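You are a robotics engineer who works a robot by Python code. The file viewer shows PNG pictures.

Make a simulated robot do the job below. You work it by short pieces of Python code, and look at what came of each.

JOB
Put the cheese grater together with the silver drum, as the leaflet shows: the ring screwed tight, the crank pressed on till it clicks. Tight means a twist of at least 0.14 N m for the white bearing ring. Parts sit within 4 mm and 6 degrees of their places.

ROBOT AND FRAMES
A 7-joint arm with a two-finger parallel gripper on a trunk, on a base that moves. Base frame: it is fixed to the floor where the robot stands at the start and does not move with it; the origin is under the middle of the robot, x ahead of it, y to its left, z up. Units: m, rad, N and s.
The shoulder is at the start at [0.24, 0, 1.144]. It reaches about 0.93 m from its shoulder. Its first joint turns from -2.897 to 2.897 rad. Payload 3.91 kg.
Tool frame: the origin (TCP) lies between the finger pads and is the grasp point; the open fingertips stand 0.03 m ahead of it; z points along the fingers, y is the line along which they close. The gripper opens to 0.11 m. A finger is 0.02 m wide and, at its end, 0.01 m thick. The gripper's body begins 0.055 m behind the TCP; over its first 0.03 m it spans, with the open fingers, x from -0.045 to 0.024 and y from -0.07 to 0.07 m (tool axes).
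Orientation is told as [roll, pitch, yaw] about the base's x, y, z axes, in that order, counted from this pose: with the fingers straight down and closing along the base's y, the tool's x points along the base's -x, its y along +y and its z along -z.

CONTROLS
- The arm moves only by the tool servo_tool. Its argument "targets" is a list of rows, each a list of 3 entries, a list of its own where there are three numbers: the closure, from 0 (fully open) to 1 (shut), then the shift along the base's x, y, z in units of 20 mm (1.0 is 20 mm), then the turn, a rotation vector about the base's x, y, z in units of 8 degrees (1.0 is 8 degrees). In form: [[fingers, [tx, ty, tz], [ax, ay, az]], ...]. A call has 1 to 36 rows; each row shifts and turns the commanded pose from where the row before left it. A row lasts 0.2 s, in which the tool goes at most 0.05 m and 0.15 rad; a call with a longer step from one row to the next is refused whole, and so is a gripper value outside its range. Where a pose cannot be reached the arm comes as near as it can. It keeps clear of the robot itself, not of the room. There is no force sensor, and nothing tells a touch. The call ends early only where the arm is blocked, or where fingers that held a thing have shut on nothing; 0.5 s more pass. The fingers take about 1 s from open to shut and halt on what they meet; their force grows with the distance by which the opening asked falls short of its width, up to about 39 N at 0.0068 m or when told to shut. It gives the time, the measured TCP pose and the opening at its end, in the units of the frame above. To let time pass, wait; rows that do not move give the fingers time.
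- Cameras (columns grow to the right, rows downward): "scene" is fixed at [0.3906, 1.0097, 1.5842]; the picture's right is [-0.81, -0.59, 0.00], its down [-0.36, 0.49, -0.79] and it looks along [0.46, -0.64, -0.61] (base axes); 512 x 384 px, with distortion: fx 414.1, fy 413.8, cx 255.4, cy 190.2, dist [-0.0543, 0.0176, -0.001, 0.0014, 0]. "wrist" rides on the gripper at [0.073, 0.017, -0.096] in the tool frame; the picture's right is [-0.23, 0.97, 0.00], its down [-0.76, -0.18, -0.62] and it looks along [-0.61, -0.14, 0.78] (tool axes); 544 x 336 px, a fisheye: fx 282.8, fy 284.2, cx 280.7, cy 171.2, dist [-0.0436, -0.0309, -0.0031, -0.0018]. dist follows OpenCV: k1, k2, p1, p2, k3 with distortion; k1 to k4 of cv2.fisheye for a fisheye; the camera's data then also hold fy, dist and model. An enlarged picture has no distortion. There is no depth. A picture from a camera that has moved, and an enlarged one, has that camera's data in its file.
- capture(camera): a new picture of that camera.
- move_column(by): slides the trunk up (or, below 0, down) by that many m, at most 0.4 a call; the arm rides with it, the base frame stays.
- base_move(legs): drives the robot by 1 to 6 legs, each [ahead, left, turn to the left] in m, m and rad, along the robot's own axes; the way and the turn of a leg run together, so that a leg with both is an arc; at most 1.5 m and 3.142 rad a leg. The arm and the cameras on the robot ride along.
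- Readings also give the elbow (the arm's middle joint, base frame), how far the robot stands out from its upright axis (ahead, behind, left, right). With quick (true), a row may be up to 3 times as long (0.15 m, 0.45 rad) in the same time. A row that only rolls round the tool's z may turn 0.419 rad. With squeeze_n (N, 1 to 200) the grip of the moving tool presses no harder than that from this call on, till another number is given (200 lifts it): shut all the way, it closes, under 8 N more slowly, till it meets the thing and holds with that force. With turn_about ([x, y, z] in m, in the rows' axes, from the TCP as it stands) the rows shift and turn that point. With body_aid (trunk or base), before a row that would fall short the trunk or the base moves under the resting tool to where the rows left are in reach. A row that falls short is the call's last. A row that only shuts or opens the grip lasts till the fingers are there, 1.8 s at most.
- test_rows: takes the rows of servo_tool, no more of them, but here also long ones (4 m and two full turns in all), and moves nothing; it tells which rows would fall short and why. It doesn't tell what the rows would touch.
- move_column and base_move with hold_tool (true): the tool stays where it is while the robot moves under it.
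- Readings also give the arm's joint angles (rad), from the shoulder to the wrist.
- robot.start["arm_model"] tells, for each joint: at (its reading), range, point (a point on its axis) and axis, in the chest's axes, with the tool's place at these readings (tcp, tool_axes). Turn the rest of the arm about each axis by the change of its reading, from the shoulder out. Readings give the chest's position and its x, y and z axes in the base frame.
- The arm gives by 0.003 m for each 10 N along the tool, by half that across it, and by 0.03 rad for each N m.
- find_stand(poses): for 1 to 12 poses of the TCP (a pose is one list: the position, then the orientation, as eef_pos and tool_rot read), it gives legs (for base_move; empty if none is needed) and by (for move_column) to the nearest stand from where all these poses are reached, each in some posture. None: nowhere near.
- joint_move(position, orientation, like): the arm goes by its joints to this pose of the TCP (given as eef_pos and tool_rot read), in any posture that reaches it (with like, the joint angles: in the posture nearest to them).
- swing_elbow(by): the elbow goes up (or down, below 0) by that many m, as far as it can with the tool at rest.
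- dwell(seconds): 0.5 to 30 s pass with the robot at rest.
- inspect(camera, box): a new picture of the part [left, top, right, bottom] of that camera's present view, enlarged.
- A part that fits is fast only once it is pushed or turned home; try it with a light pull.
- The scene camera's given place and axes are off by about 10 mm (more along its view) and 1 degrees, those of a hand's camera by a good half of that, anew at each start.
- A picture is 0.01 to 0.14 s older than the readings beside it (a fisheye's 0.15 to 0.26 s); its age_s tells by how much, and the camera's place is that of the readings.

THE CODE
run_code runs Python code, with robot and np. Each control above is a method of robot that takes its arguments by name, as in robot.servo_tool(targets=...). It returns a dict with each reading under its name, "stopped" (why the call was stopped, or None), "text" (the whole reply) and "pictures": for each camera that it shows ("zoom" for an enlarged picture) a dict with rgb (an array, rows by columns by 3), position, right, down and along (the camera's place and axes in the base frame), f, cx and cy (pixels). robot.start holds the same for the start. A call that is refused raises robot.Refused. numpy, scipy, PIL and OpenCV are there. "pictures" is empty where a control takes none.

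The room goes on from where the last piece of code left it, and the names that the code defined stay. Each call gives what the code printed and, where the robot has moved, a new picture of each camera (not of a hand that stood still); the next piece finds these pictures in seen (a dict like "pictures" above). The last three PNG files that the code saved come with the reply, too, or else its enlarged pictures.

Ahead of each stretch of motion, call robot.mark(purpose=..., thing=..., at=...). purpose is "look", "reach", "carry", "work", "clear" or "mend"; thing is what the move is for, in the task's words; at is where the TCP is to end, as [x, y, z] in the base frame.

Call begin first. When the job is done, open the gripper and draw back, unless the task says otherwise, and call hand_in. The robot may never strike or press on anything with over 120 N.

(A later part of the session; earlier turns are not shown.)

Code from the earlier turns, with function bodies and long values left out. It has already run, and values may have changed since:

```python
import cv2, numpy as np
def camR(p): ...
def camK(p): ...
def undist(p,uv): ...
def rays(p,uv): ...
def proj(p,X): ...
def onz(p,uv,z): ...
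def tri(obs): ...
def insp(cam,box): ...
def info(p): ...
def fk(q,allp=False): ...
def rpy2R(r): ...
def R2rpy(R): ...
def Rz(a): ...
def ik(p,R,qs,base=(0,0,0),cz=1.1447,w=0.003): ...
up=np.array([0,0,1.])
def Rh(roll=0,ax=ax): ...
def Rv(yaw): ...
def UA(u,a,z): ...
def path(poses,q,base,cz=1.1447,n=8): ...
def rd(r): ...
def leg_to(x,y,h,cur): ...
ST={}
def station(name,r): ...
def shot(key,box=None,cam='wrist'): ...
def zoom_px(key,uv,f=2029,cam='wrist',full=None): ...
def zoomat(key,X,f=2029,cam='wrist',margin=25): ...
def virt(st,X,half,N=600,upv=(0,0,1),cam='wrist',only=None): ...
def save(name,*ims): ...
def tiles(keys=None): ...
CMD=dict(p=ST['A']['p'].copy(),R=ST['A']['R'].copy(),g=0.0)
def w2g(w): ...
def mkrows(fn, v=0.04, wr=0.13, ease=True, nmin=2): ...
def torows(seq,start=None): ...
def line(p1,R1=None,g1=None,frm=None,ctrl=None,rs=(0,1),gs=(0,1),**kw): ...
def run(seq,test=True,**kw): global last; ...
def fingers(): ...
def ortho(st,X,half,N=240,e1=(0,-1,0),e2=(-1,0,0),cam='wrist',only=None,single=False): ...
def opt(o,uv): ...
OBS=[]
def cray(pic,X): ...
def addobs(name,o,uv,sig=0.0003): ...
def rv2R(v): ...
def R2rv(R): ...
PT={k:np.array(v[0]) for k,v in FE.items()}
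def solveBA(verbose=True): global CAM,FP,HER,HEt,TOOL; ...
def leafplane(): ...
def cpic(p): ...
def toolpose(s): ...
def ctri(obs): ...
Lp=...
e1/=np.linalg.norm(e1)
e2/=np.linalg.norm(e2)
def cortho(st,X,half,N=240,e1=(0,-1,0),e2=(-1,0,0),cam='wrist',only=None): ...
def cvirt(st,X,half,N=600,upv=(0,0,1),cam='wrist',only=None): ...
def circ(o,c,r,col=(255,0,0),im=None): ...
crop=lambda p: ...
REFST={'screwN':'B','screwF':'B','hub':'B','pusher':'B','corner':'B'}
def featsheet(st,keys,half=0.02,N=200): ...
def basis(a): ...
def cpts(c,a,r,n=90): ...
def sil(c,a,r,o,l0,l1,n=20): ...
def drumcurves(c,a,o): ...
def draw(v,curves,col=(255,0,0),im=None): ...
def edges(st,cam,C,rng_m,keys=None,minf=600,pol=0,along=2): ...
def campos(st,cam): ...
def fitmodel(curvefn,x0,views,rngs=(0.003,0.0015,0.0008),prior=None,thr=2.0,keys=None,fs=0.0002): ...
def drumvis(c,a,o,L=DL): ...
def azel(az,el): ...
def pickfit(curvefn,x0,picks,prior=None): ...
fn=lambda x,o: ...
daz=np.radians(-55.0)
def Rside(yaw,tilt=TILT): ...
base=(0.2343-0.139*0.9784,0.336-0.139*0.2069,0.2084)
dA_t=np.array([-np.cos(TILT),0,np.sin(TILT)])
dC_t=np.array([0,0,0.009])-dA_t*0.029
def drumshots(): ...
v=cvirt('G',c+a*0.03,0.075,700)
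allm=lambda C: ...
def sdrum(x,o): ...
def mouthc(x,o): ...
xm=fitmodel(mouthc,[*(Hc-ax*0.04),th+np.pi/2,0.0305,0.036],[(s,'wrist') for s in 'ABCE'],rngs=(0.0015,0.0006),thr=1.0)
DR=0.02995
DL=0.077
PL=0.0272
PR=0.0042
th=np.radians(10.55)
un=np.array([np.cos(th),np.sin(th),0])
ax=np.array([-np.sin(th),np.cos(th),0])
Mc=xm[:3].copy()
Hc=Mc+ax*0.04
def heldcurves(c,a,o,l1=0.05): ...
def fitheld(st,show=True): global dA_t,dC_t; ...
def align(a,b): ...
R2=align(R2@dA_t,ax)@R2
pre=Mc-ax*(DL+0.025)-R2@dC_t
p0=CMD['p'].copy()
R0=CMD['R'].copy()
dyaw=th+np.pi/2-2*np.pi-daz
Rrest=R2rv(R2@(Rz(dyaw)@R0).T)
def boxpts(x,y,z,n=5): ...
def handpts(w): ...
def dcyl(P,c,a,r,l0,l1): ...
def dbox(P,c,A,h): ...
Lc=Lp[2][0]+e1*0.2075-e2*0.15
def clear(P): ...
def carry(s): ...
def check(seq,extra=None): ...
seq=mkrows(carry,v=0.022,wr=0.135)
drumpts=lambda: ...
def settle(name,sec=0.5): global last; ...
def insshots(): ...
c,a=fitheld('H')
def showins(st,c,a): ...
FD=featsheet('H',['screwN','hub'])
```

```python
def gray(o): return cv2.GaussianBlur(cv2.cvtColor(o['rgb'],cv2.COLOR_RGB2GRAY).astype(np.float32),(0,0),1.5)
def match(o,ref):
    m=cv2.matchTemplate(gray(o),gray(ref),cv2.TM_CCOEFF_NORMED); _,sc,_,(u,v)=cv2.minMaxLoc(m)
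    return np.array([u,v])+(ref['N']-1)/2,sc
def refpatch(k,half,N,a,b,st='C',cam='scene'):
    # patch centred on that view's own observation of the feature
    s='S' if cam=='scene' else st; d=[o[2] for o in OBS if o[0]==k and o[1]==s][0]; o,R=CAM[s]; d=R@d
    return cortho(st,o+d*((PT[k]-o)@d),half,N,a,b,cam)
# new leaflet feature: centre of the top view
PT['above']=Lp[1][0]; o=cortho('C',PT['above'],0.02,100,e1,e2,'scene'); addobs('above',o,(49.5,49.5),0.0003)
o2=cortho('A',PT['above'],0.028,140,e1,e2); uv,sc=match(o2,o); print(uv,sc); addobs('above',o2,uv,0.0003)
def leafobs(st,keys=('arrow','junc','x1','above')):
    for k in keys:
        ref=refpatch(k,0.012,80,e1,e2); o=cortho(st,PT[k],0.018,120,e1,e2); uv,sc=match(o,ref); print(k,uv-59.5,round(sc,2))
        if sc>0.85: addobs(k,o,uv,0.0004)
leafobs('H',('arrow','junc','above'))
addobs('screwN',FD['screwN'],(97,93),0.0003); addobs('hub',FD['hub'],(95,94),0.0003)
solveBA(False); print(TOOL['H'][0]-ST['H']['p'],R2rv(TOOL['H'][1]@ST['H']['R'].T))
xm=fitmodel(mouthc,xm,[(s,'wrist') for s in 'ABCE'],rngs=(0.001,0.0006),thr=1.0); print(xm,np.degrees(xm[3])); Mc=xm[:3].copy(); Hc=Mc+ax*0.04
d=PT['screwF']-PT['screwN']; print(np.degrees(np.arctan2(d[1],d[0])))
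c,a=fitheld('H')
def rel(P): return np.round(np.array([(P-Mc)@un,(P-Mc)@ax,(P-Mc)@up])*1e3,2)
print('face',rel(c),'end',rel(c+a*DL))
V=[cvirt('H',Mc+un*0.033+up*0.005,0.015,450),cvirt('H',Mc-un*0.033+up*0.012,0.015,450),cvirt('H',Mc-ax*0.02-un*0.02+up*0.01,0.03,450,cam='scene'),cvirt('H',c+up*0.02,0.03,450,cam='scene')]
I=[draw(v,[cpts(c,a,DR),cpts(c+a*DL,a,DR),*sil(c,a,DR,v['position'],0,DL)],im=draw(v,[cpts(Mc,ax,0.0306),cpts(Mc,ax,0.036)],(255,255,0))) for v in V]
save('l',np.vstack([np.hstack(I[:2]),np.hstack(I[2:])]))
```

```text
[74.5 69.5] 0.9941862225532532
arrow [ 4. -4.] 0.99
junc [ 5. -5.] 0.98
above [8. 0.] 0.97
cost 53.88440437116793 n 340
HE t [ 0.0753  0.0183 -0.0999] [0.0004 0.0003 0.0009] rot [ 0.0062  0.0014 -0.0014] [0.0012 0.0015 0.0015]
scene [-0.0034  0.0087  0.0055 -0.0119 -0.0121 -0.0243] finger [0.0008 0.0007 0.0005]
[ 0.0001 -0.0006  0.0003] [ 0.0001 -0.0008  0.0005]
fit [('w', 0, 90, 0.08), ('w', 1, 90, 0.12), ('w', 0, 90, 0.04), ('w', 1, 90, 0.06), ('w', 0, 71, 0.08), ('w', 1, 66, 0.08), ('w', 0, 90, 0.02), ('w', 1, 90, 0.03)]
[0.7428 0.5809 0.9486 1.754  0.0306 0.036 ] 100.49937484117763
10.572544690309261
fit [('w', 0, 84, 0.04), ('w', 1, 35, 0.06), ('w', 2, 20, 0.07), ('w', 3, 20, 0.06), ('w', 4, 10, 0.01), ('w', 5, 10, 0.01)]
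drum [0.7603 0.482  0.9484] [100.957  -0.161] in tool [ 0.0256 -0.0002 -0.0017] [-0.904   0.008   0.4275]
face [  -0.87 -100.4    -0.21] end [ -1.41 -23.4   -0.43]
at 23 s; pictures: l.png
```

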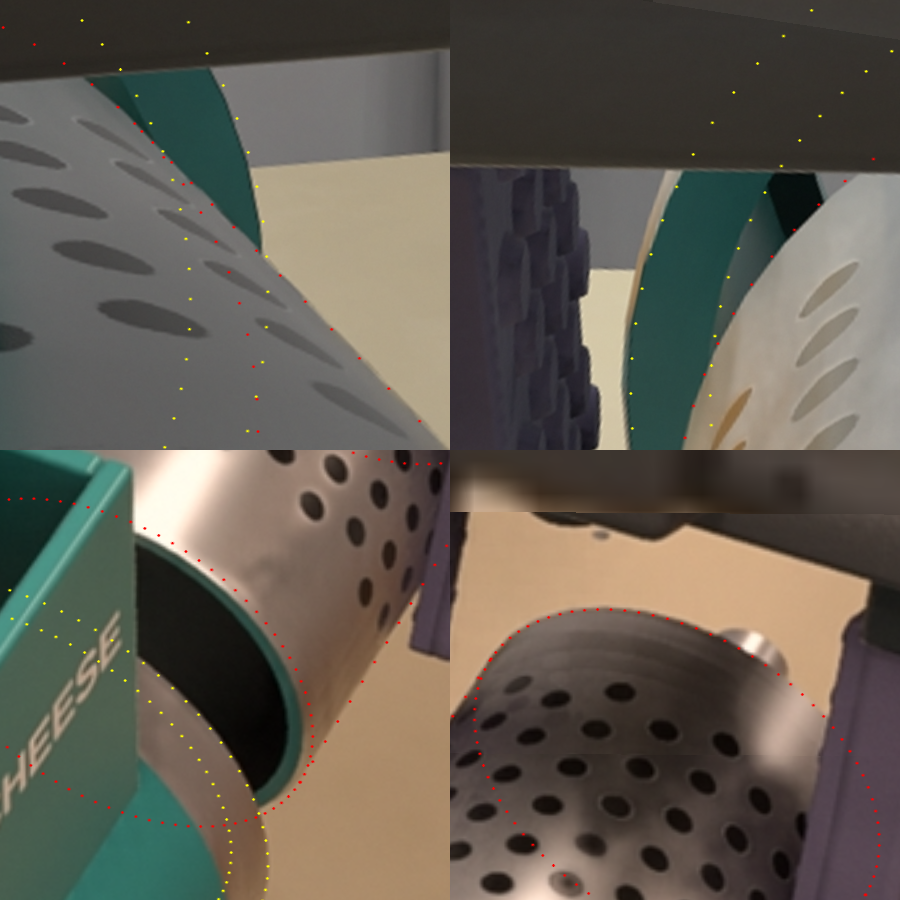

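```python
def goal(st,c,a,c_des,a_des):
    """command that brings the held point c / axis a (as measured at station st) to the wanted ones"""
    tp,tR=toolpose(st); dR=align(a,a_des); tp2=c_des-dR@(c-tp)
    return CMD['p']+tp2-tp,dR@CMD['R']
p1,R1=goal('H',c,a,Mc-ax*(DL+0.003)-un*0.0002,ax)
seq=line(p1,R1,v=0.008); seq+= [seq[-1]]*2
r=run(seq); station('I',r); shot('full'); shot('sfull',cam='scene'); insshots()
def circobs(st,k,r,sig=0.0003):
    x=fitmodel(lambda x,o:[allm(cpts(np.array([x[0],x[1],PT[k][2]]),up,r,48))],PT[k][:2],[(st,'wrist')],rngs=(0.0012,0.0006),thr=0.5)
    return x
def patchobs(st,k,refst,half=0.012,sig=0.0003):
    ref=refpatch(k,half,int(half*1e4),(0,-1,0),(-1,0,0),refst,'wrist'); N=int(half*1e4)+60; o=cortho(st,PT[k],N*1e-4,N); uv,sc=match(o,ref); print(k,uv-(N-1)/2,round(sc,2))
    if sc>0.85: addobs(k,o,uv,sig)
leafobs('I',('arrow','junc','above')); patchobs('I','screwN','H'); patchobs('I','hub','H')
solveBA(False)
def refit_mouth():
    global xm,Mc,Hc
    xm=fitmodel(mouthc,xm,[(s,'wrist') for s in 'ABCE'],rngs=(0.0008,),thr=1.0); Mc=xm[:3].copy(); Hc=Mc+ax*0.04; print('mouth',Mc,np.degrees(xm[3]))
refit_mouth()
c,a=fitheld('I'); print('face',rel(c),'end',rel(c+a*DL))
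def show4(st,c,a):
    V=[cvirt(st,Mc+un*0.033+up*0.005,0.015,450),cvirt(st,Mc-un*0.033+up*0.012,0.015,450),cvirt(st,Mc-ax*0.01-un*0.02+up*0.01,0.03,450,cam='scene'),cvirt(st,c+up*0.02,0.03,450,cam='scene')]
    I=[draw(v,[cpts(c,a,DR),cpts(c+a*DL,a,DR-0.001),*sil(c,a,DR,v['position'],0,DL)],im=draw(v,[cpts(Mc,ax,0.0306),cpts(Mc,ax,0.036)],(255,255,0))) for v in V]
    save('l',np.vstack([np.hstack(I[:2]),np.hstack(I[2:])]))
show4('I',c,a)
```

```text
rows 6 t 24.2 stopped None | p [0.7527 0.5267 0.9585] rpy [-0.002, -0.439, 1.745] w 0.059
   err mm [-1.1  2.8  0.3] rot [-0.005  -0.0028  0.0035] q [ 0.991  1.899 -1.785  2.016 -1.051  0.894  2.409] elbow [0.6022, 0.1392, 1.251] chest [0.2344, 0.3355, 1.1436]
full 282.8 280.7 171.2 (336, 544, 3)
sfull 414.1 255.4 190.2 (384, 512, 3)
arrow [ 1. -2.] 0.99
junc [ 2. -3.] 0.98
above [ 0. -2.] 0.99
screwN [-5.  0.] 1.0
hub [-5. -1.] 0.96
cost 58.41657742387151 n 367
HE t [ 0.0753  0.0182 -0.1   ] [0.0004 0.0002 0.0009] rot [ 0.0057  0.0014 -0.0016] [0.0011 0.0014 0.0015]
scene [-0.0034  0.0085  0.0058 -0.0115 -0.0122 -0.0243] finger [0.0008 0.0007 0.0005]
fit [('w', 0, 90, 0.08), ('w', 1, 90, 0.11), ('w', 0, 90, 0.04), ('w', 1, 90, 0.07), ('w', 0, 71, 0.08), ('w', 1, 66, 0.09), ('w', 0, 90, 0.02), ('w', 1, 90, 0.03)]
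mouth [0.7428 0.5809 0.9488] 100.49707948763788
fit [('w', 0, 85, 0.04), ('w', 1, 35, 0.07), ('w', 2, 20, 0.03), ('w', 3, 20, 0.05), ('w', 4, 10, 0.0), ('w', 5, 10, 0.01)]
drum [0.757  0.5017 0.9485] [100.4807  -0.1926] in tool [ 0.0257 -0.0002 -0.0018] [-0.9038  0.0082  0.4278]
face [ -0.58 -80.46  -0.33] end [-0.49 -3.47 -0.59]
at 24 s; pictures: scene, wrist, l.png
```

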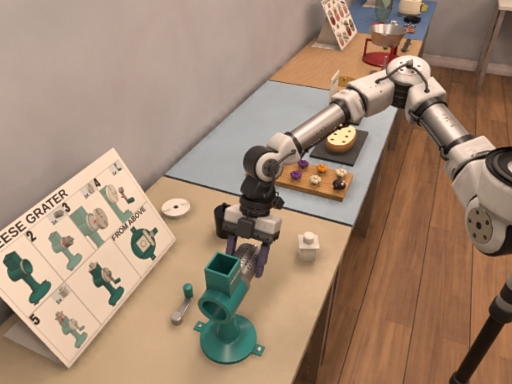

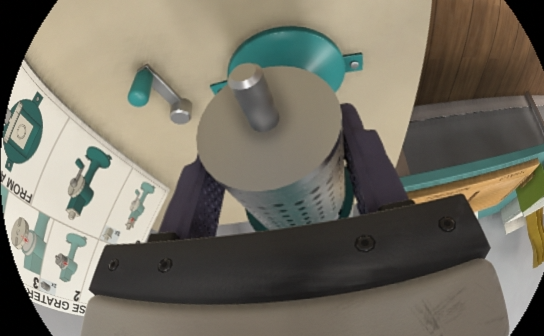

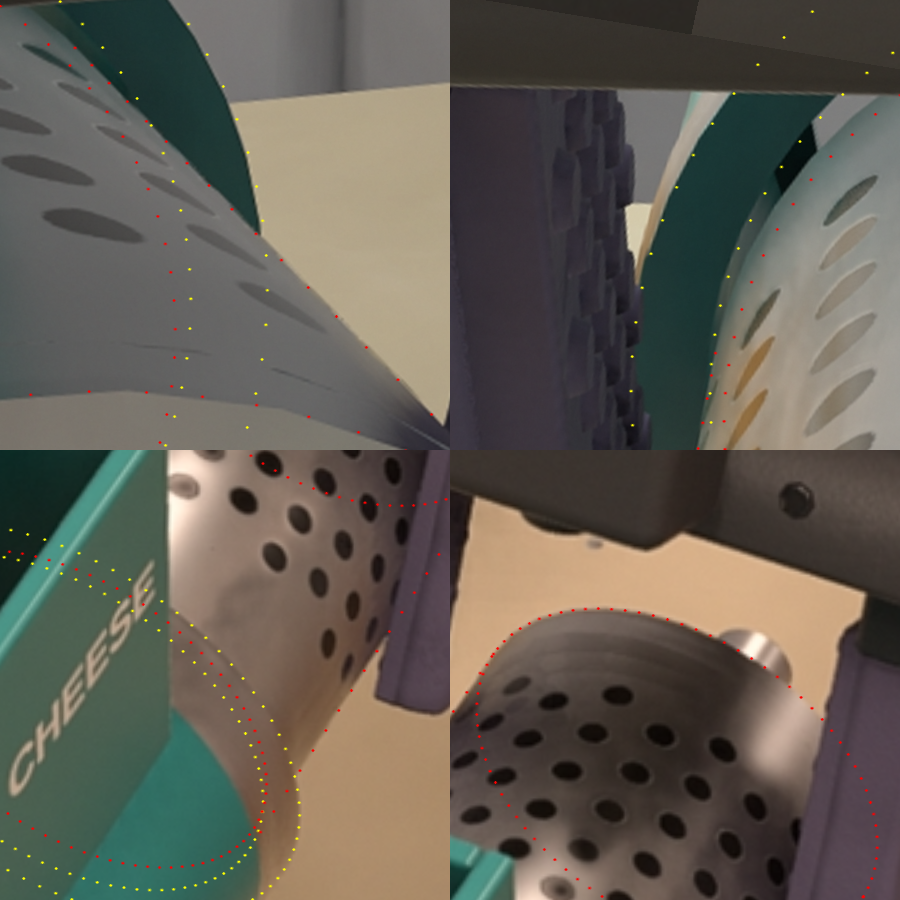

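```python
p1,R1=goal('I',c,a,Mc-ax*(DL+0.001)-un*0.0002,ax)
seq=[(p1,R1,1.0)]+line(p1+ax*0.030,frm=(p1,R1,1.0),v=0.005); seq.append(seq[-1]); check(seq)
robot.mark(purpose='work',thing='silver drum',at=[float(x) for x in seq[-1][0]])
r=run(seq); station('J',r); shot('full'); shot('sfull',cam='scene'); drumshots(); zoomat('sd',Mc-ax*0.02,2400,cam='scene')
c,a=fitheld('J'); print('face',rel(c),'end',rel(c+a*DL)); showins('J',c,a)
```

```text
clearance mm {'barrel': 3, 'hopper': 24, 'stem': 27, 'pusher': 128, 'black': 174, 'leaf': 252, 'table': 127} rows 10
rows 10 t 26.5 stopped None | p [0.7472 0.5558 0.9575] rpy [0.002, -0.446, 1.743] w 0.059
   err mm [-1.1 -0.1 -1.1] rot [-0.0021  0.0014  0.0021] q [ 0.918  1.908 -1.796  2.009 -1.056  0.864  2.471] elbow [0.6148, 0.1591, 1.2525] chest [0.2344, 0.3355, 1.1436]
full 282.8 280.7 171.2 (336, 544, 3)
sfull 414.1 255.4 190.2 (384, 512, 3)
fit [('w', 0, 85, 0.04), ('w', 1, 36, 0.04), ('w', 2, 20, 0.06), ('w', 3, 19, 0.14), ('w', 4, 10, 0.0), ('w', 5, 10, 0.0)]
drum [0.7518 0.5324 0.9474] [100.3864   0.1326] in tool [ 0.0257 -0.0003 -0.0017] [-0.9033  0.0074  0.4289]
face [ -0.07 -49.34  -1.44] end [ 0.15 27.66 -1.27]
at 27 s; pictures: scene, wrist, l.png
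```

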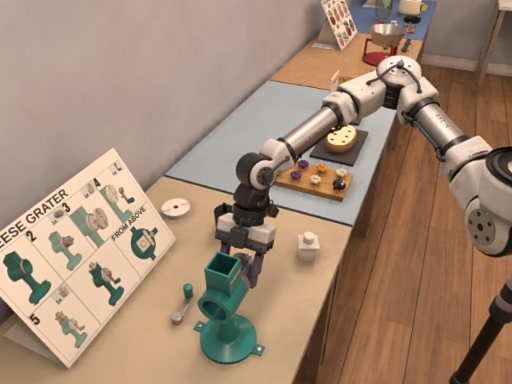

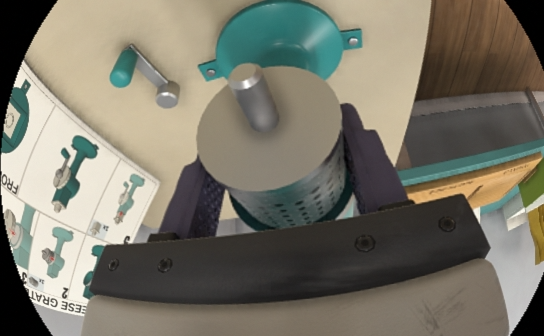

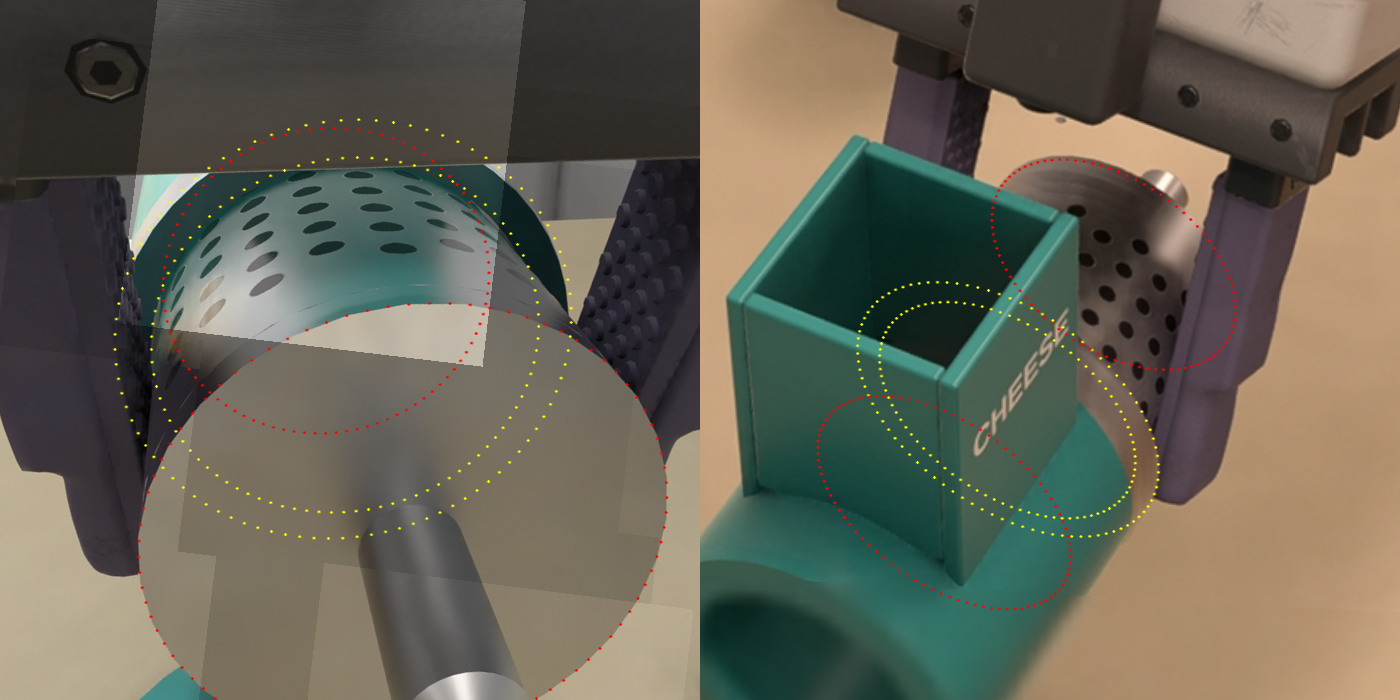

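```python
def HP(u,a,z): return Mc+un*u+ax*a+up*z
Rp=CMD['R'].copy(); pb=HP(0,-0.0494-0.0219-0.007,0.021)
robot.mark(purpose='work',thing='silver drum',at=[float(x) for x in HP(0,-0.02,0.022)])
seq=[(CMD['p'],Rp,w2g(0.074))]+line(pb,frm=(CMD['p'],Rp,w2g(0.074)),v=0.02)+[(pb,Rp,w2g(0.026))]
r=run(seq); station('K',r); shot('full'); shot('sfull',cam='scene')
def freedrum(c,a):
    zoomat('d0',c+a*0.02,650); zoomat('d3',c-a*PL,1400)
    for i,P in enumerate(cpts(c,a,0.022,4)): zoomat('dq%d'%i,P,1200)
    zoomat('sd',Mc-ax*0.02,2400,cam='scene')
freedrum(c,a); showins('K',c,a)
```

```text
rows 6 t 30.3 stopped None | p [0.7562 0.5026 0.9701] rpy [0.002, -0.447, 1.745] w 0.0257
   err mm [-0.9 -1.3  0.3] rot [-0.0011  0.0015  0.0041] q [ 1.052  1.904 -1.759  2.012 -1.007  0.93   2.342] elbow [0.5845, 0.1225, 1.2561] chest [0.2344, 0.3355, 1.1436]
full 282.8 280.7 171.2 (336, 544, 3)
sfull 414.1 255.4 190.2 (384, 512, 3)
at 30 s; pictures: scene, wrist, l.png
```

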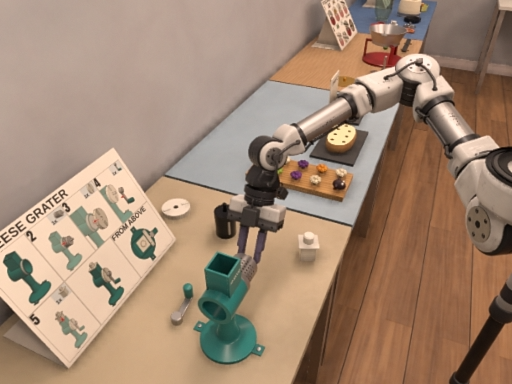

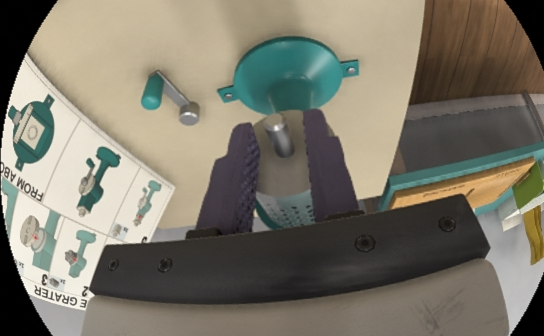

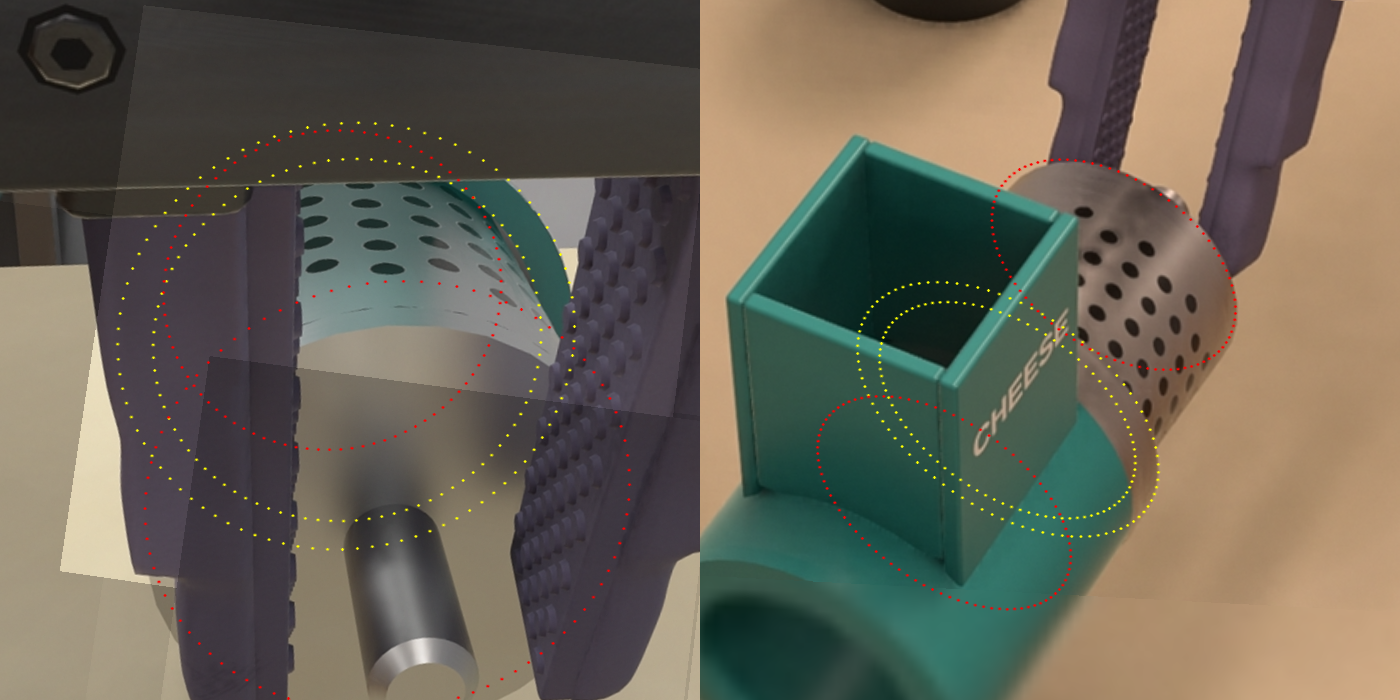

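```python
seq=line(CMD['p']+ax*0.019+up*0.002,v=0.006)
r=run(seq); m=rd(r); lag=(CMD['p']-m['p'])@ax; print('lag',lag)
if lag<0.003 and not r['stopped']:
    seq=line(HP(0.0005,-0.0235,0.0255),v=0.007); seq.append(seq[-1]); r=run(seq)
station('L',r); shot('full'); shot('sfull',cam='scene')
tp,tR=toolpose('L'); print('tip',rel(tp+tR@np.array([-0.01,0,0.03])))
c=Mc+ax*((tp-Mc)@ax+0.0219); a=ax; freedrum(c,a); zoomat('sback',Hc+ax*0.044,2400,cam='scene'); showins('L',c,a)
save('l2',cvirt('L',Hc+ax*0.044,0.04,500,cam='scene'))
```

```text
rows 5 t 31.7 stopped None | p [0.7549 0.5236 0.9717] rpy [0.002, -0.447, 1.745] w 0.0257
   err mm [ 1.3  1.  -0.1] rot [-0.0011  0.0015  0.0041] q [ 1.005  1.915 -1.763  2.011 -1.009  0.911  2.386] elbow [0.5959, 0.1355, 1.2587] chest [0.2344, 0.3355, 1.1436]
lag -0.0007733204487169767
rows 8 t 33.4 stopped None | p [0.7468 0.5586 0.9743] rpy [0.002, -0.445, 1.744] w 0.0257
   err mm [-0.8  0.7 -0. ] rot [-0.003   0.0012  0.0031] q [ 0.92   1.923 -1.763  2.005 -1.033  0.887  2.477] elbow [0.6103, 0.1597, 1.2601] chest [0.2344, 0.3355, 1.1437]
full 282.8 280.7 171.2 (336, 544, 3)
sfull 414.1 255.4 190.2 (384, 512, 3)
tip [ 0.31 -0.74  1.62]
at 33 s; pictures: scene, wrist, l.png, l2.png
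```

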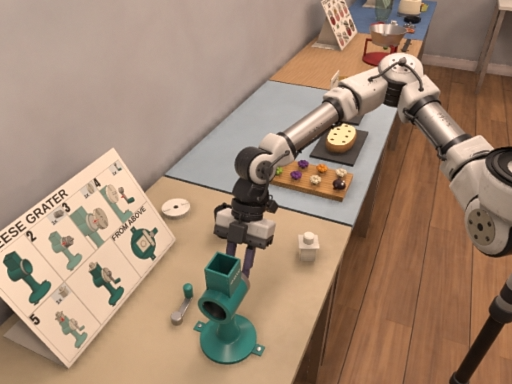

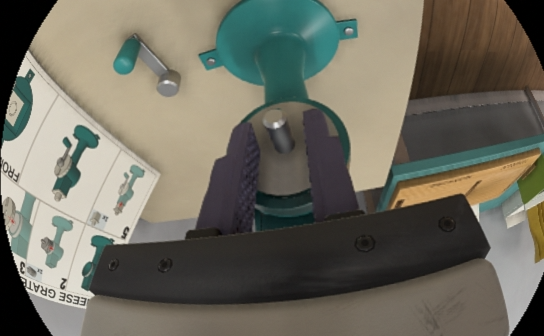

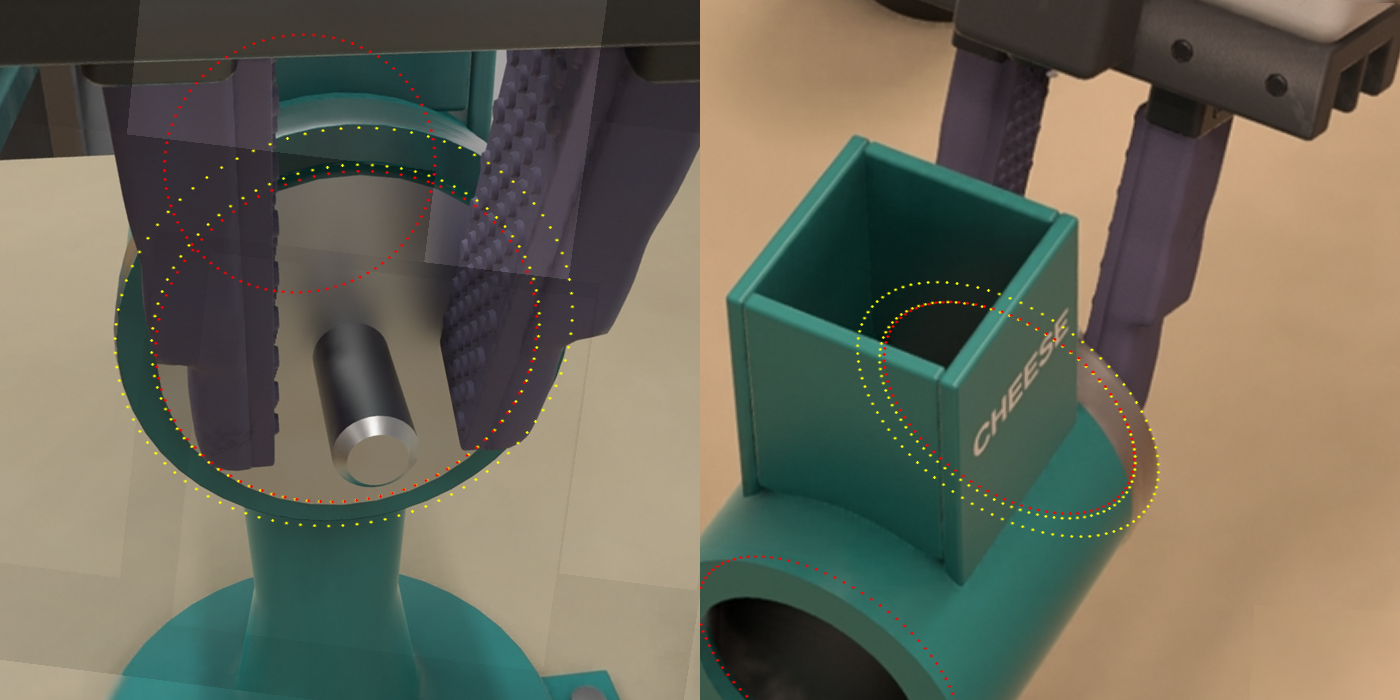

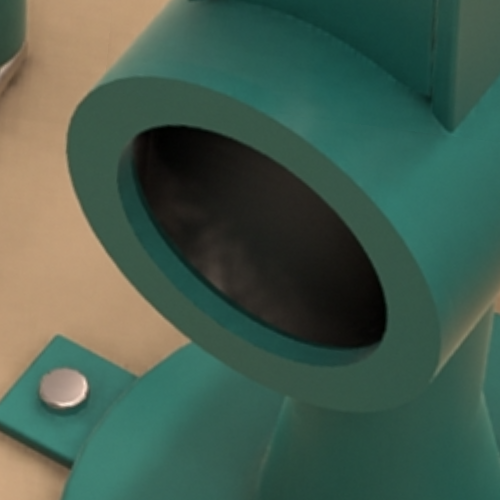

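```python
def localize(st,wrist_feats=(('screwN','H'),('hub','H')),leaf=('arrow','junc','above')):
    for k in ['screwN','screwF','hub','arrow','junc']: zoomat(k,PT[k],1800)
    zoomat('above',PT['above'],900)
    leafobs(st,leaf)
    for k,rs in wrist_feats: patchobs(st,k,rs)
    solveBA(False); refit_mouth()
localize('L',(('screwN','H'),('hub','H'),('screwF','C')))
def fitseated(st):
    f=lambda x,o:[allm(cpts(HP(*x[:3]),ax,DR)),allm(cpts(HP(x[3],x[1]-PL,x[4]),ax,PR,36))]
    x=fitmodel(f,np.array([0,fitseated.a,-0.0006,0,-0.0006]),[(st,'wrist')],rngs=(0.001,0.0006,0.0003),thr=1.0,fs=0.0001); print('face u,a,z / tip u,z',np.round(x*1e3,2)); return x
fitseated.a=-0.001
x=fitseated('L')
v=cvirt('L',Mc,0.045,800); save('l',draw(v,[cpts(HP(*x[:3]),ax,DR),cpts(HP(x[3],x[1]-PL,x[4]),ax,PR,24)],im=draw(v,[cpts(Mc,ax,0.0306),cpts(Mc,ax,0.036)],(255,255,0))))
```

```text
arrow [-2.  0.] 0.99
junc [-2.  0.] 0.98
above [-3.  0.] 0.97
screwN [-9.  0.] 0.95
hub [-8.  2.] 0.92
screwF [-4. -8.] 0.92
cost 73.81500259889438 n 397
HE t [ 0.0754  0.0183 -0.1004] [0.0004 0.0002 0.0009] rot [ 0.0057  0.0015 -0.0016] [0.001  0.0013 0.0015]
scene [-0.0035  0.0096  0.0066 -0.0119 -0.0121 -0.0246] finger [0.0008 0.0008 0.0003]
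fit [('w', 0, 90, 0.09), ('w', 1, 90, 0.11), ('w', 0, 90, 0.04), ('w', 1, 90, 0.06), ('w', 0, 71, 0.07), ('w', 1, 66, 0.07), ('w', 0, 90, 0.02), ('w', 1, 90, 0.03)]
mouth [0.7429 0.5811 0.9491] 100.48703419140837
fit [('w', 0, 66, 0.05), ('w', 1, 36, 0.02)]
face u,a,z / tip u,z [-0.4  -1.95 -0.75 -0.6  -0.52]
at 33 s; pictures: l.png
```

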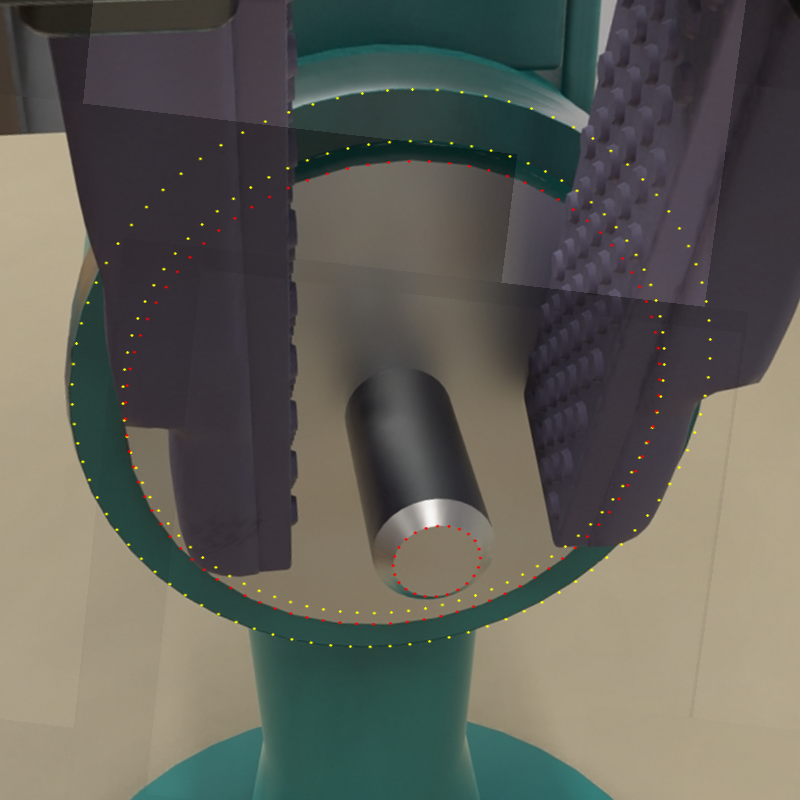

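```python
seq=line(CMD['p']+ax*0.005,v=0.003); seq.append(seq[-1]); r=run(seq)
station('M',r); shot('full'); shot('sfull',cam='scene'); freedrum(Mc,ax); zoomat('sback',Hc+ax*0.044,2400,cam='scene')
localize('M',(('screwN','L'),('hub','L'),('screwF','L')))
fitseated.a=0.002; x=fitseated('M')
v=cvirt('M',Mc,0.045,700); save('l',draw(v,[cpts(HP(*x[:3]),ax,DR),cpts(HP(x[3],x[1]-PL,x[4]),ax,PR,24)],im=draw(v,[cpts(Mc,ax,0.0306),cpts(Mc,ax,0.036)],(255,255,0))),cvirt('M',Hc+ax*0.044,0.04,500,cam='scene'))
RO=[cortho('A',(1.122,0.377,0.815),0.06,600),cortho('C',(1.122,0.377,0.815),0.06,600,cam='scene')]; save('l2',*RO)
```

```text
rows 4 t 34.3 stopped None | p [0.7478 0.561  0.9728] rpy [0.005, -0.441, 1.745] w 0.0257
   err mm [ 1.1 -1.8 -1.5] rot [-0.0075  0.0032  0.0053] q [ 0.911  1.925 -1.765  2.004 -1.035  0.887  2.484] elbow [0.6144, 0.1595, 1.2585] chest [0.2344, 0.335, 1.1437]
full 282.8 280.7 171.2 (336, 544, 3)
sfull 414.1 255.4 190.2 (384, 512, 3)
arrow [7. 5.] 0.98
junc [7. 3.] 0.98
above [2. 1.] 0.95
screwN [ 5. -8.] 1.0
hub [8. 0.] 0.99
screwF [ 10. -11.] 1.0
cost 87.55559579498366 n 427
HE t [ 0.0754  0.0184 -0.1004] [0.0003 0.0002 0.0008] rot [ 0.0066  0.0013 -0.0011] [0.001  0.0013 0.0015]
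scene [-0.0034  0.0107  0.0062 -0.0127 -0.0125 -0.025 ] finger [0.0008 0.0008 0.0002]
fit [('w', 0, 90, 0.08), ('w', 1, 90, 0.12), ('w', 0, 90, 0.05), ('w', 1, 90, 0.07), ('w', 0, 70, 0.07), ('w', 1, 66, 0.07), ('w', 0, 90, 0.02), ('w', 1, 90, 0.03)]
mouth [0.7432 0.5812 0.9488] 100.46034423139814
fit [('w', 0, 66, 0.03), ('w', 1, 36, 0.01)]
face u,a,z / tip u,z [-0.06  2.05 -0.62 -0.01 -0.38]
at 34 s; pictures: scene, wrist, l.png, l2.png
```

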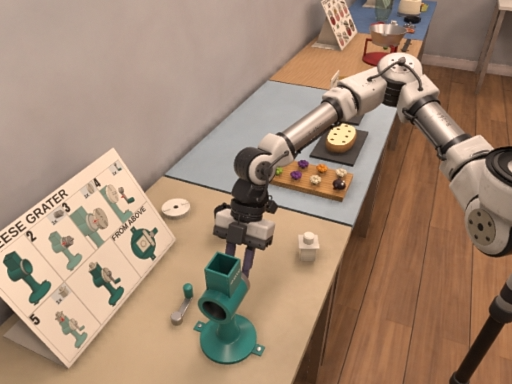

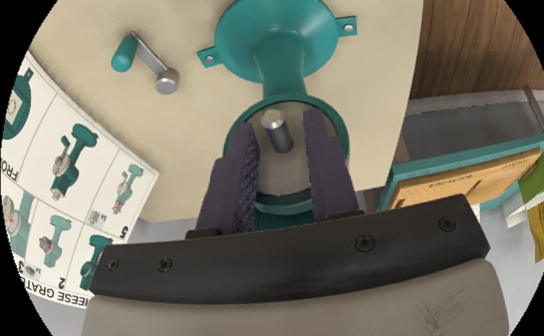

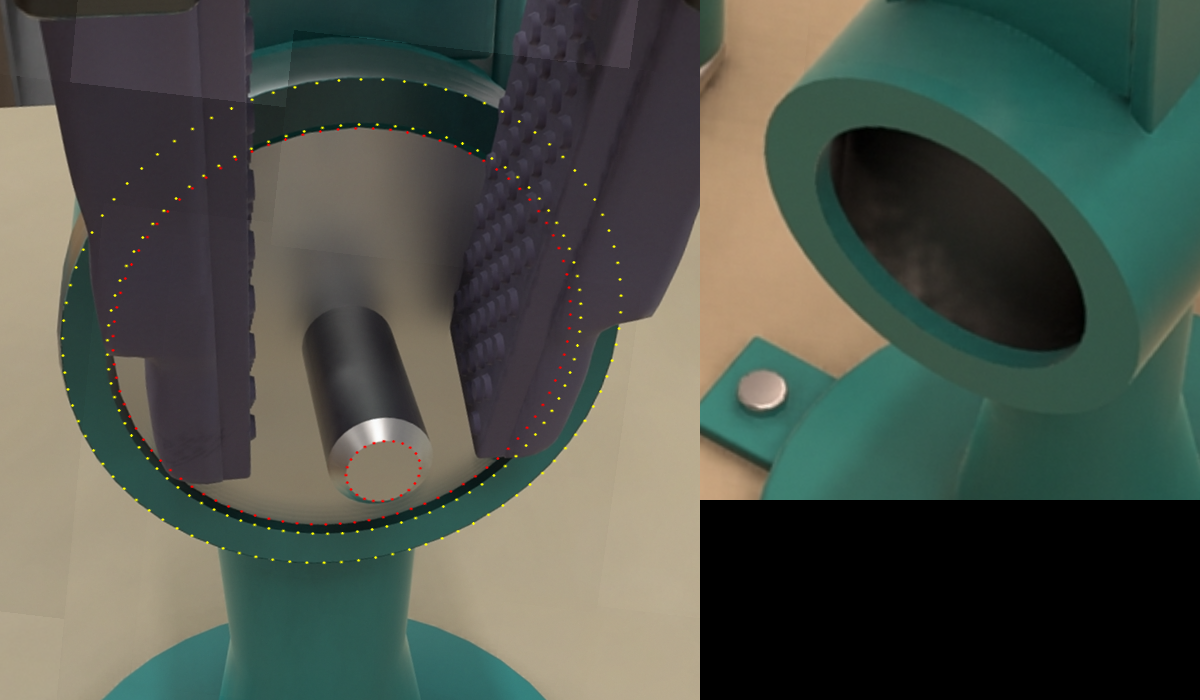

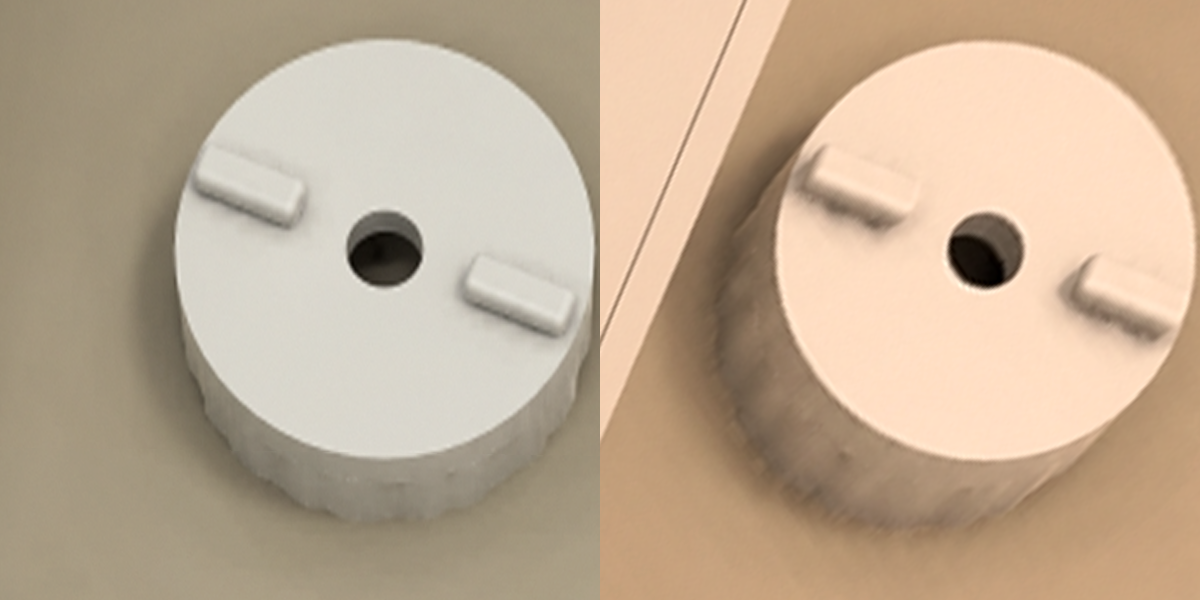

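```python
xr=fitmodel(lambda x,o:[allm(cpts(x[:3],up,x[3])),allm(cpts(x[:3],up,x[4],36))],[1.1321,0.3599,0.815,0.042,0.0077],[('A','wrist'),('C','scene')],rngs=(0.001,0.0006),thr=1.0); print(xr)
RC=xr[:3].copy(); yawR=th-0.45; Rr=Rv(yawR)
hd=np.array([0.9784,0.2069,0]); FW=0.128
pA=np.array([RC[0],RC[1],0.975])-hd*FW
p0=CMD['p'].copy(); R0=CMD['R'].copy(); g0=CMD['g']
pr=p0-ax*0.035+up*0.004
dyaw=yawR-(th+np.pi/2-2*np.pi); Rrest=R2rv((Rz(dyaw)@R0).T@Rr)
def toring(s):
    Q=[pr,pr-ax*0.09+up*0.02,np.array([0.86,0.35,1.0]),pA]
    while len(Q)>1: Q=[a*(1-s)+b*s for a,b in zip(Q[:-1],Q[1:])]
    return Q[0],Rz(dyaw*s)@R0@rv2R(Rrest*s),g0+(w2g(0.106)-g0)*np.clip((s-0.1)/0.4,0,1)
seq=[(p0-ax*0.008,R0,g0),(p0-ax*0.022+up*0.002,R0,g0),(pr,R0,g0)]+mkrows(toring,v=0.04,wr=0.146); check(seq)
bB=(base[0]+hd[0]*FW,base[1]+hd[1]*FW,base[2])
qq=np.array([0.7,1.75,-1.5,0.8,-1.3,1.5,-2.4])
R90=rv2R(un*np.pi/2)
path([('a',pA+hd*FW,Rr),('over',pA+hd*FW,Rr),('grasp',(RC[0],RC[1],0.832),Rr),('lift',(RC[0]-0.05,RC[1],0.97),Rr),('ins',HP(0,-0.06,0),R90@Rr)],qq,bB)
```

```text
fit [('w', 0, 90, 0.08), ('w', 1, 36, 0.09), ('s', 0, 90, 0.12), ('s', 1, 36, 0.06)]
[1.1318 0.36   0.8152 0.0419 0.0076]
clearance mm {'barrel': 4, 'hopper': 27, 'stem': 22, 'pusher': 117, 'black': 53, 'leaf': 100, 'table': 143} rows 34
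over       [ 0.7   1.68 -1.68  0.93 -1.42  1.55 -2.45] 0.0 elbow z 1.181
grasp      [ 0.67  1.49 -1.77  0.86 -1.51  1.37 -2.47] 0.0 elbow z 1.107
lift       [ 0.87  1.7  -1.67  1.25 -1.42  1.52 -2.3 ] 0.0 elbow z 1.188
ins        [ 1.78  0.81 -1.86  2.19 -0.89  1.13 -2.43] 0.0 elbow z 0.89
at 34 s; pictures: none, as the robot has not moved
```

```python
robot.mark(purpose='reach',thing='white bearing ring',at=[float(RC[0]),float(RC[1]),0.832])
r=run(seq)
if r and not r['stopped']:
    r=robot.base_move(legs=[[FW,0,0]]); last=r; print(r['text'])
```

```text
rows 34 t 41.6 stopped None | p [1.0072 0.3327 0.9759] rpy [0.001, 0.005, -0.262] w 0.1057
   err mm [ 0.6 -0.8  0.9] rot [0.0023 0.0046 0.0039] q [ 0.7    1.649 -1.607  0.916 -1.485  1.592 -2.456] elbow [0.666, 0.2182, 1.1705] chest [0.2344, 0.3355, 1.1437]
time_s: 43.2
eef_pos: [1.131, 0.36, 0.9735]
tool_rot: [-0.001, 0.003, -0.264]
grip_width: 0.1057
joint angles: [0.703, 1.649, -1.607, 0.923, -1.485, 1.592, -2.449]
elbow: [0.7906, 0.2424, 1.1712]
trunk travel left (down, up): [-0.658, 0.024]
robot x, y, heading: [0.2226, 0.3342, 0.203]
stands out: [0.943, 0.34, 0.34, 0.34]
chest position: [0.3586, 0.3613, 1.144]
chest axes: [[0.9784, 0.2069, -0.0006], [-0.2069, 0.9784, 0.0], [0.0006, 0.0001, 1.0]]
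at 43 s; pictures: scene, wrist
```

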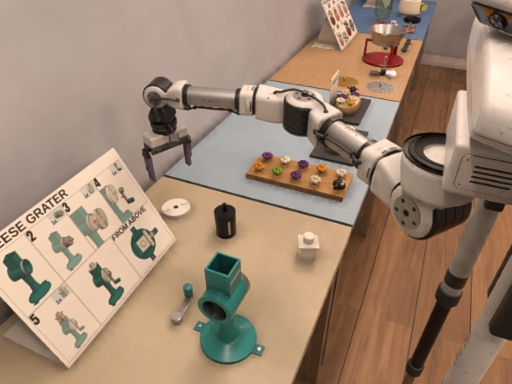

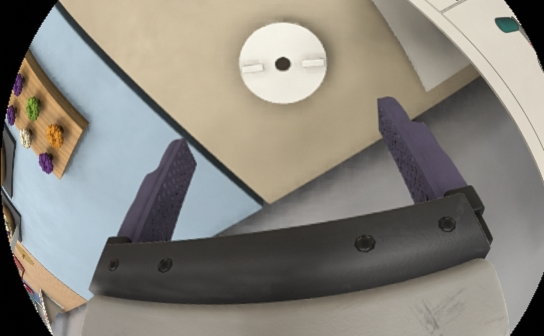

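```python
m=rd(last); CMD.update(p=m['p'].copy())
seq=line((RC[0],RC[1],0.852),v=0.035); seq+=[seq[-1]]*2; check(seq)
r=run(seq); station('N',r); shot('full'); shot('sfull',cam='scene')
RR=0.042; RH=0.0076
def ringshots(c,a):
    zoomat('r0',c,550); zoomat('rc',c,1800)
    for i,P in enumerate(cpts(c,a,0.036,6)): zoomat('rq%d'%i,P,1300)
ringshots(RC,up); zoomat('sr',RC+up*0.01,2400,cam='scene')
xr2=fitmodel(lambda x,o:[allm(cpts(x[:3],up,RR)),allm(cpts(x[:3],up,x[3],36))],[*RC,RH],[('N','wrist')],rngs=(0.003,0.0015,0.0006),thr=1.0); print(xr2)
tp,tR=toolpose('N'); print('ring in tool',tR.T@(xr2[:3]-tp),'tool z',tR[:,2])
v=cvirt('N',RC,0.07,700); v2=cvirt('N',RC+up*0.01,0.08,600,cam='scene')
save('l',draw(v,[cpts(xr2[:3],up,RR),cpts(xr2[:3]-up*0.015,up,RR),cpts(xr2[:3],up,xr2[3],24)]),v2)
```

```text
clearance mm {'barrel': 308, 'hopper': 327, 'stem': 323, 'pusher': 295, 'black': 67, 'leaf': 40, 'table': 22} rows 7
rows 7 t 44.7 stopped None | p [1.1317 0.3615 0.8528] rpy [-0.001, 0.003, -0.264] w 0.1057
   err mm [-0.1  1.5  0.8] rot [-0.0002  0.0032  0.0019] q [ 0.682  1.487 -1.689  0.883 -1.56   1.429 -2.463] elbow [0.7917, 0.2509, 1.1086] chest [0.3586, 0.3613, 1.1441]
full 282.8 280.7 171.2 (336, 544, 3)
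sfull 414.1 255.4 190.2 (384, 512, 3)
fit [('w', 0, 90, 0.03), ('w', 1, 36, 0.02)]
[1.1325 0.3591 0.8147 0.0078]
ring in tool [-0.0017 -0.0015  0.0373] tool z [-0.0024 -0.0006 -1.    ]
at 45 s; pictures: scene, wrist, l.png
```

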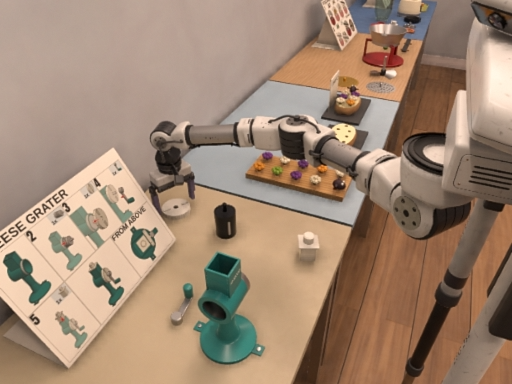

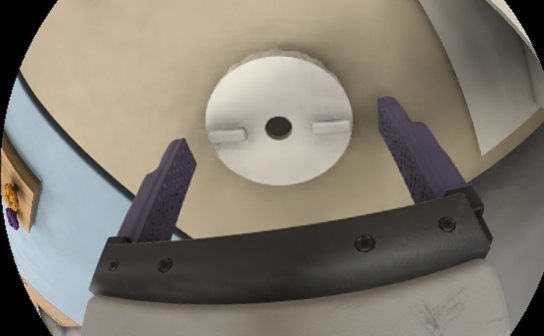

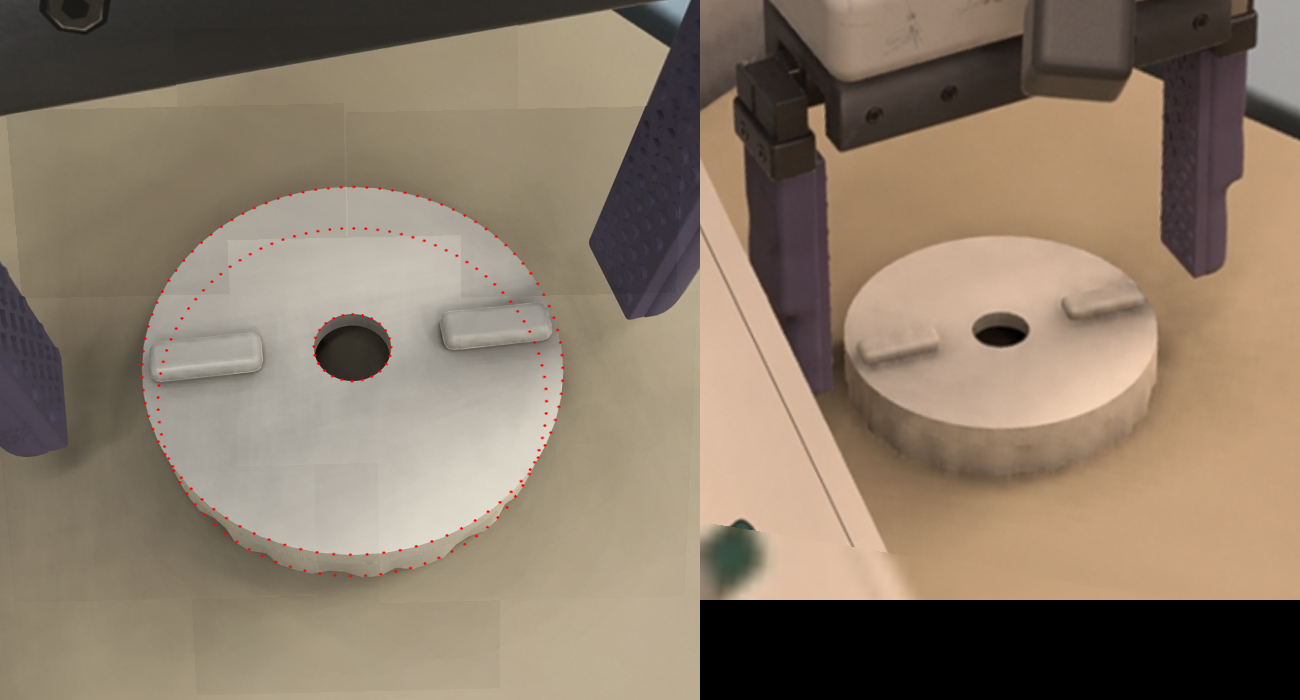

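```python
p1=CMD['p']+tR@np.array([-0.0017,-0.0015,0.0198])
seq=line(p1,None,w2g(0.096),v=0.01)+[(p1,CMD['R'],w2g(0.096)),(p1,CMD['R'],1.0),(p1,CMD['R'],1.0)]
r=run(seq,squeeze_n=16)
if r and 0.078<r['grip_width']<0.086:
    robot.mark(purpose='carry',thing='white bearing ring',at=[float(x) for x in HP(0,-0.03,0)])
    seq=line(p1+up*0.03,v=0.015); r=run(seq)
station('O',r); shot('full')
rC_t=np.array([0,0,0.0175]); rA_t=np.array([0,0,1.])
def fitring(st):
    global rC_t,rA_t
    tp,tR=toolpose(st)
    def f(x,o):
        c=tp+tR@x[:3]; a=tR@np.array([x[3],x[4],1.]); a/=np.linalg.norm(a); b=tR[:,0]-a*(a@tR[:,0]); b/=np.linalg.norm(b); d=np.cross(a,b)
        t=np.linspace(0,2*np.pi,120,endpoint=False); U=np.outer(np.cos(t),b)+np.outer(np.sin(t),d)
        return [(c+RR*U,np.abs(np.cos(t))>0.2),allm(c+0.0078*U[::3])]
    x=fitmodel(f,[*rC_t,*rA_t[:2]],[(st,'wrist')],rngs=(0.0015,0.0008,0.0004),thr=1.0,fs=0.0001)
    rC_t=x[:3]; rA_t=np.array([x[3],x[4],1.]); rA_t/=np.linalg.norm(rA_t); print('ring in tool',rC_t,rA_t)
    return tp+tR@rC_t,tR@rA_t
def heldring():
    tp,tR=toolpose(CUR); ringshots(tp+tR@rC_t,tR@rA_t); return fitring(CUR)
c,a=heldring()
v=cvirt('O',c,0.06,700); save('l',draw(v,[cpts(c,a,RR),cpts(c,a,0.0078,24)]))
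```

```text
rows 6 t 46.9 stopped None | p [1.1323 0.3578 0.8336] rpy [-0.001, 0.003, -0.264] w 0.0829
   err mm [-0.7 -0.3  1.4] rot [-0.0002  0.0032  0.0019] q [ 0.67   1.459 -1.7    0.85  -1.571  1.403 -2.482] elbow [0.7919, 0.2521, 1.0991] chest [0.3586, 0.3613, 1.1441]
rows 4 t 48.2 stopped None | p [1.1335 0.3577 0.8627] rpy [-0.001, 0.003, -0.264] w 0.0829
   err mm [ 0.5 -0.4  0.5] rot [-0.0002  0.0032  0.0019] q [ 0.684  1.503 -1.684  0.88  -1.552  1.443 -2.47 ] elbow [0.791, 0.2518, 1.1088] chest [0.3587, 0.3613, 1.1441]
full 282.8 280.7 171.2 (336, 544, 3)
fit [('w', 0, 106, 0.02), ('w', 1, 40, 0.03)]
ring in tool [0.0003 0.     0.0176] [ 0.0002 -0.0007  1.    ]
at 48 s; pictures: scene, wrist, l.png
```

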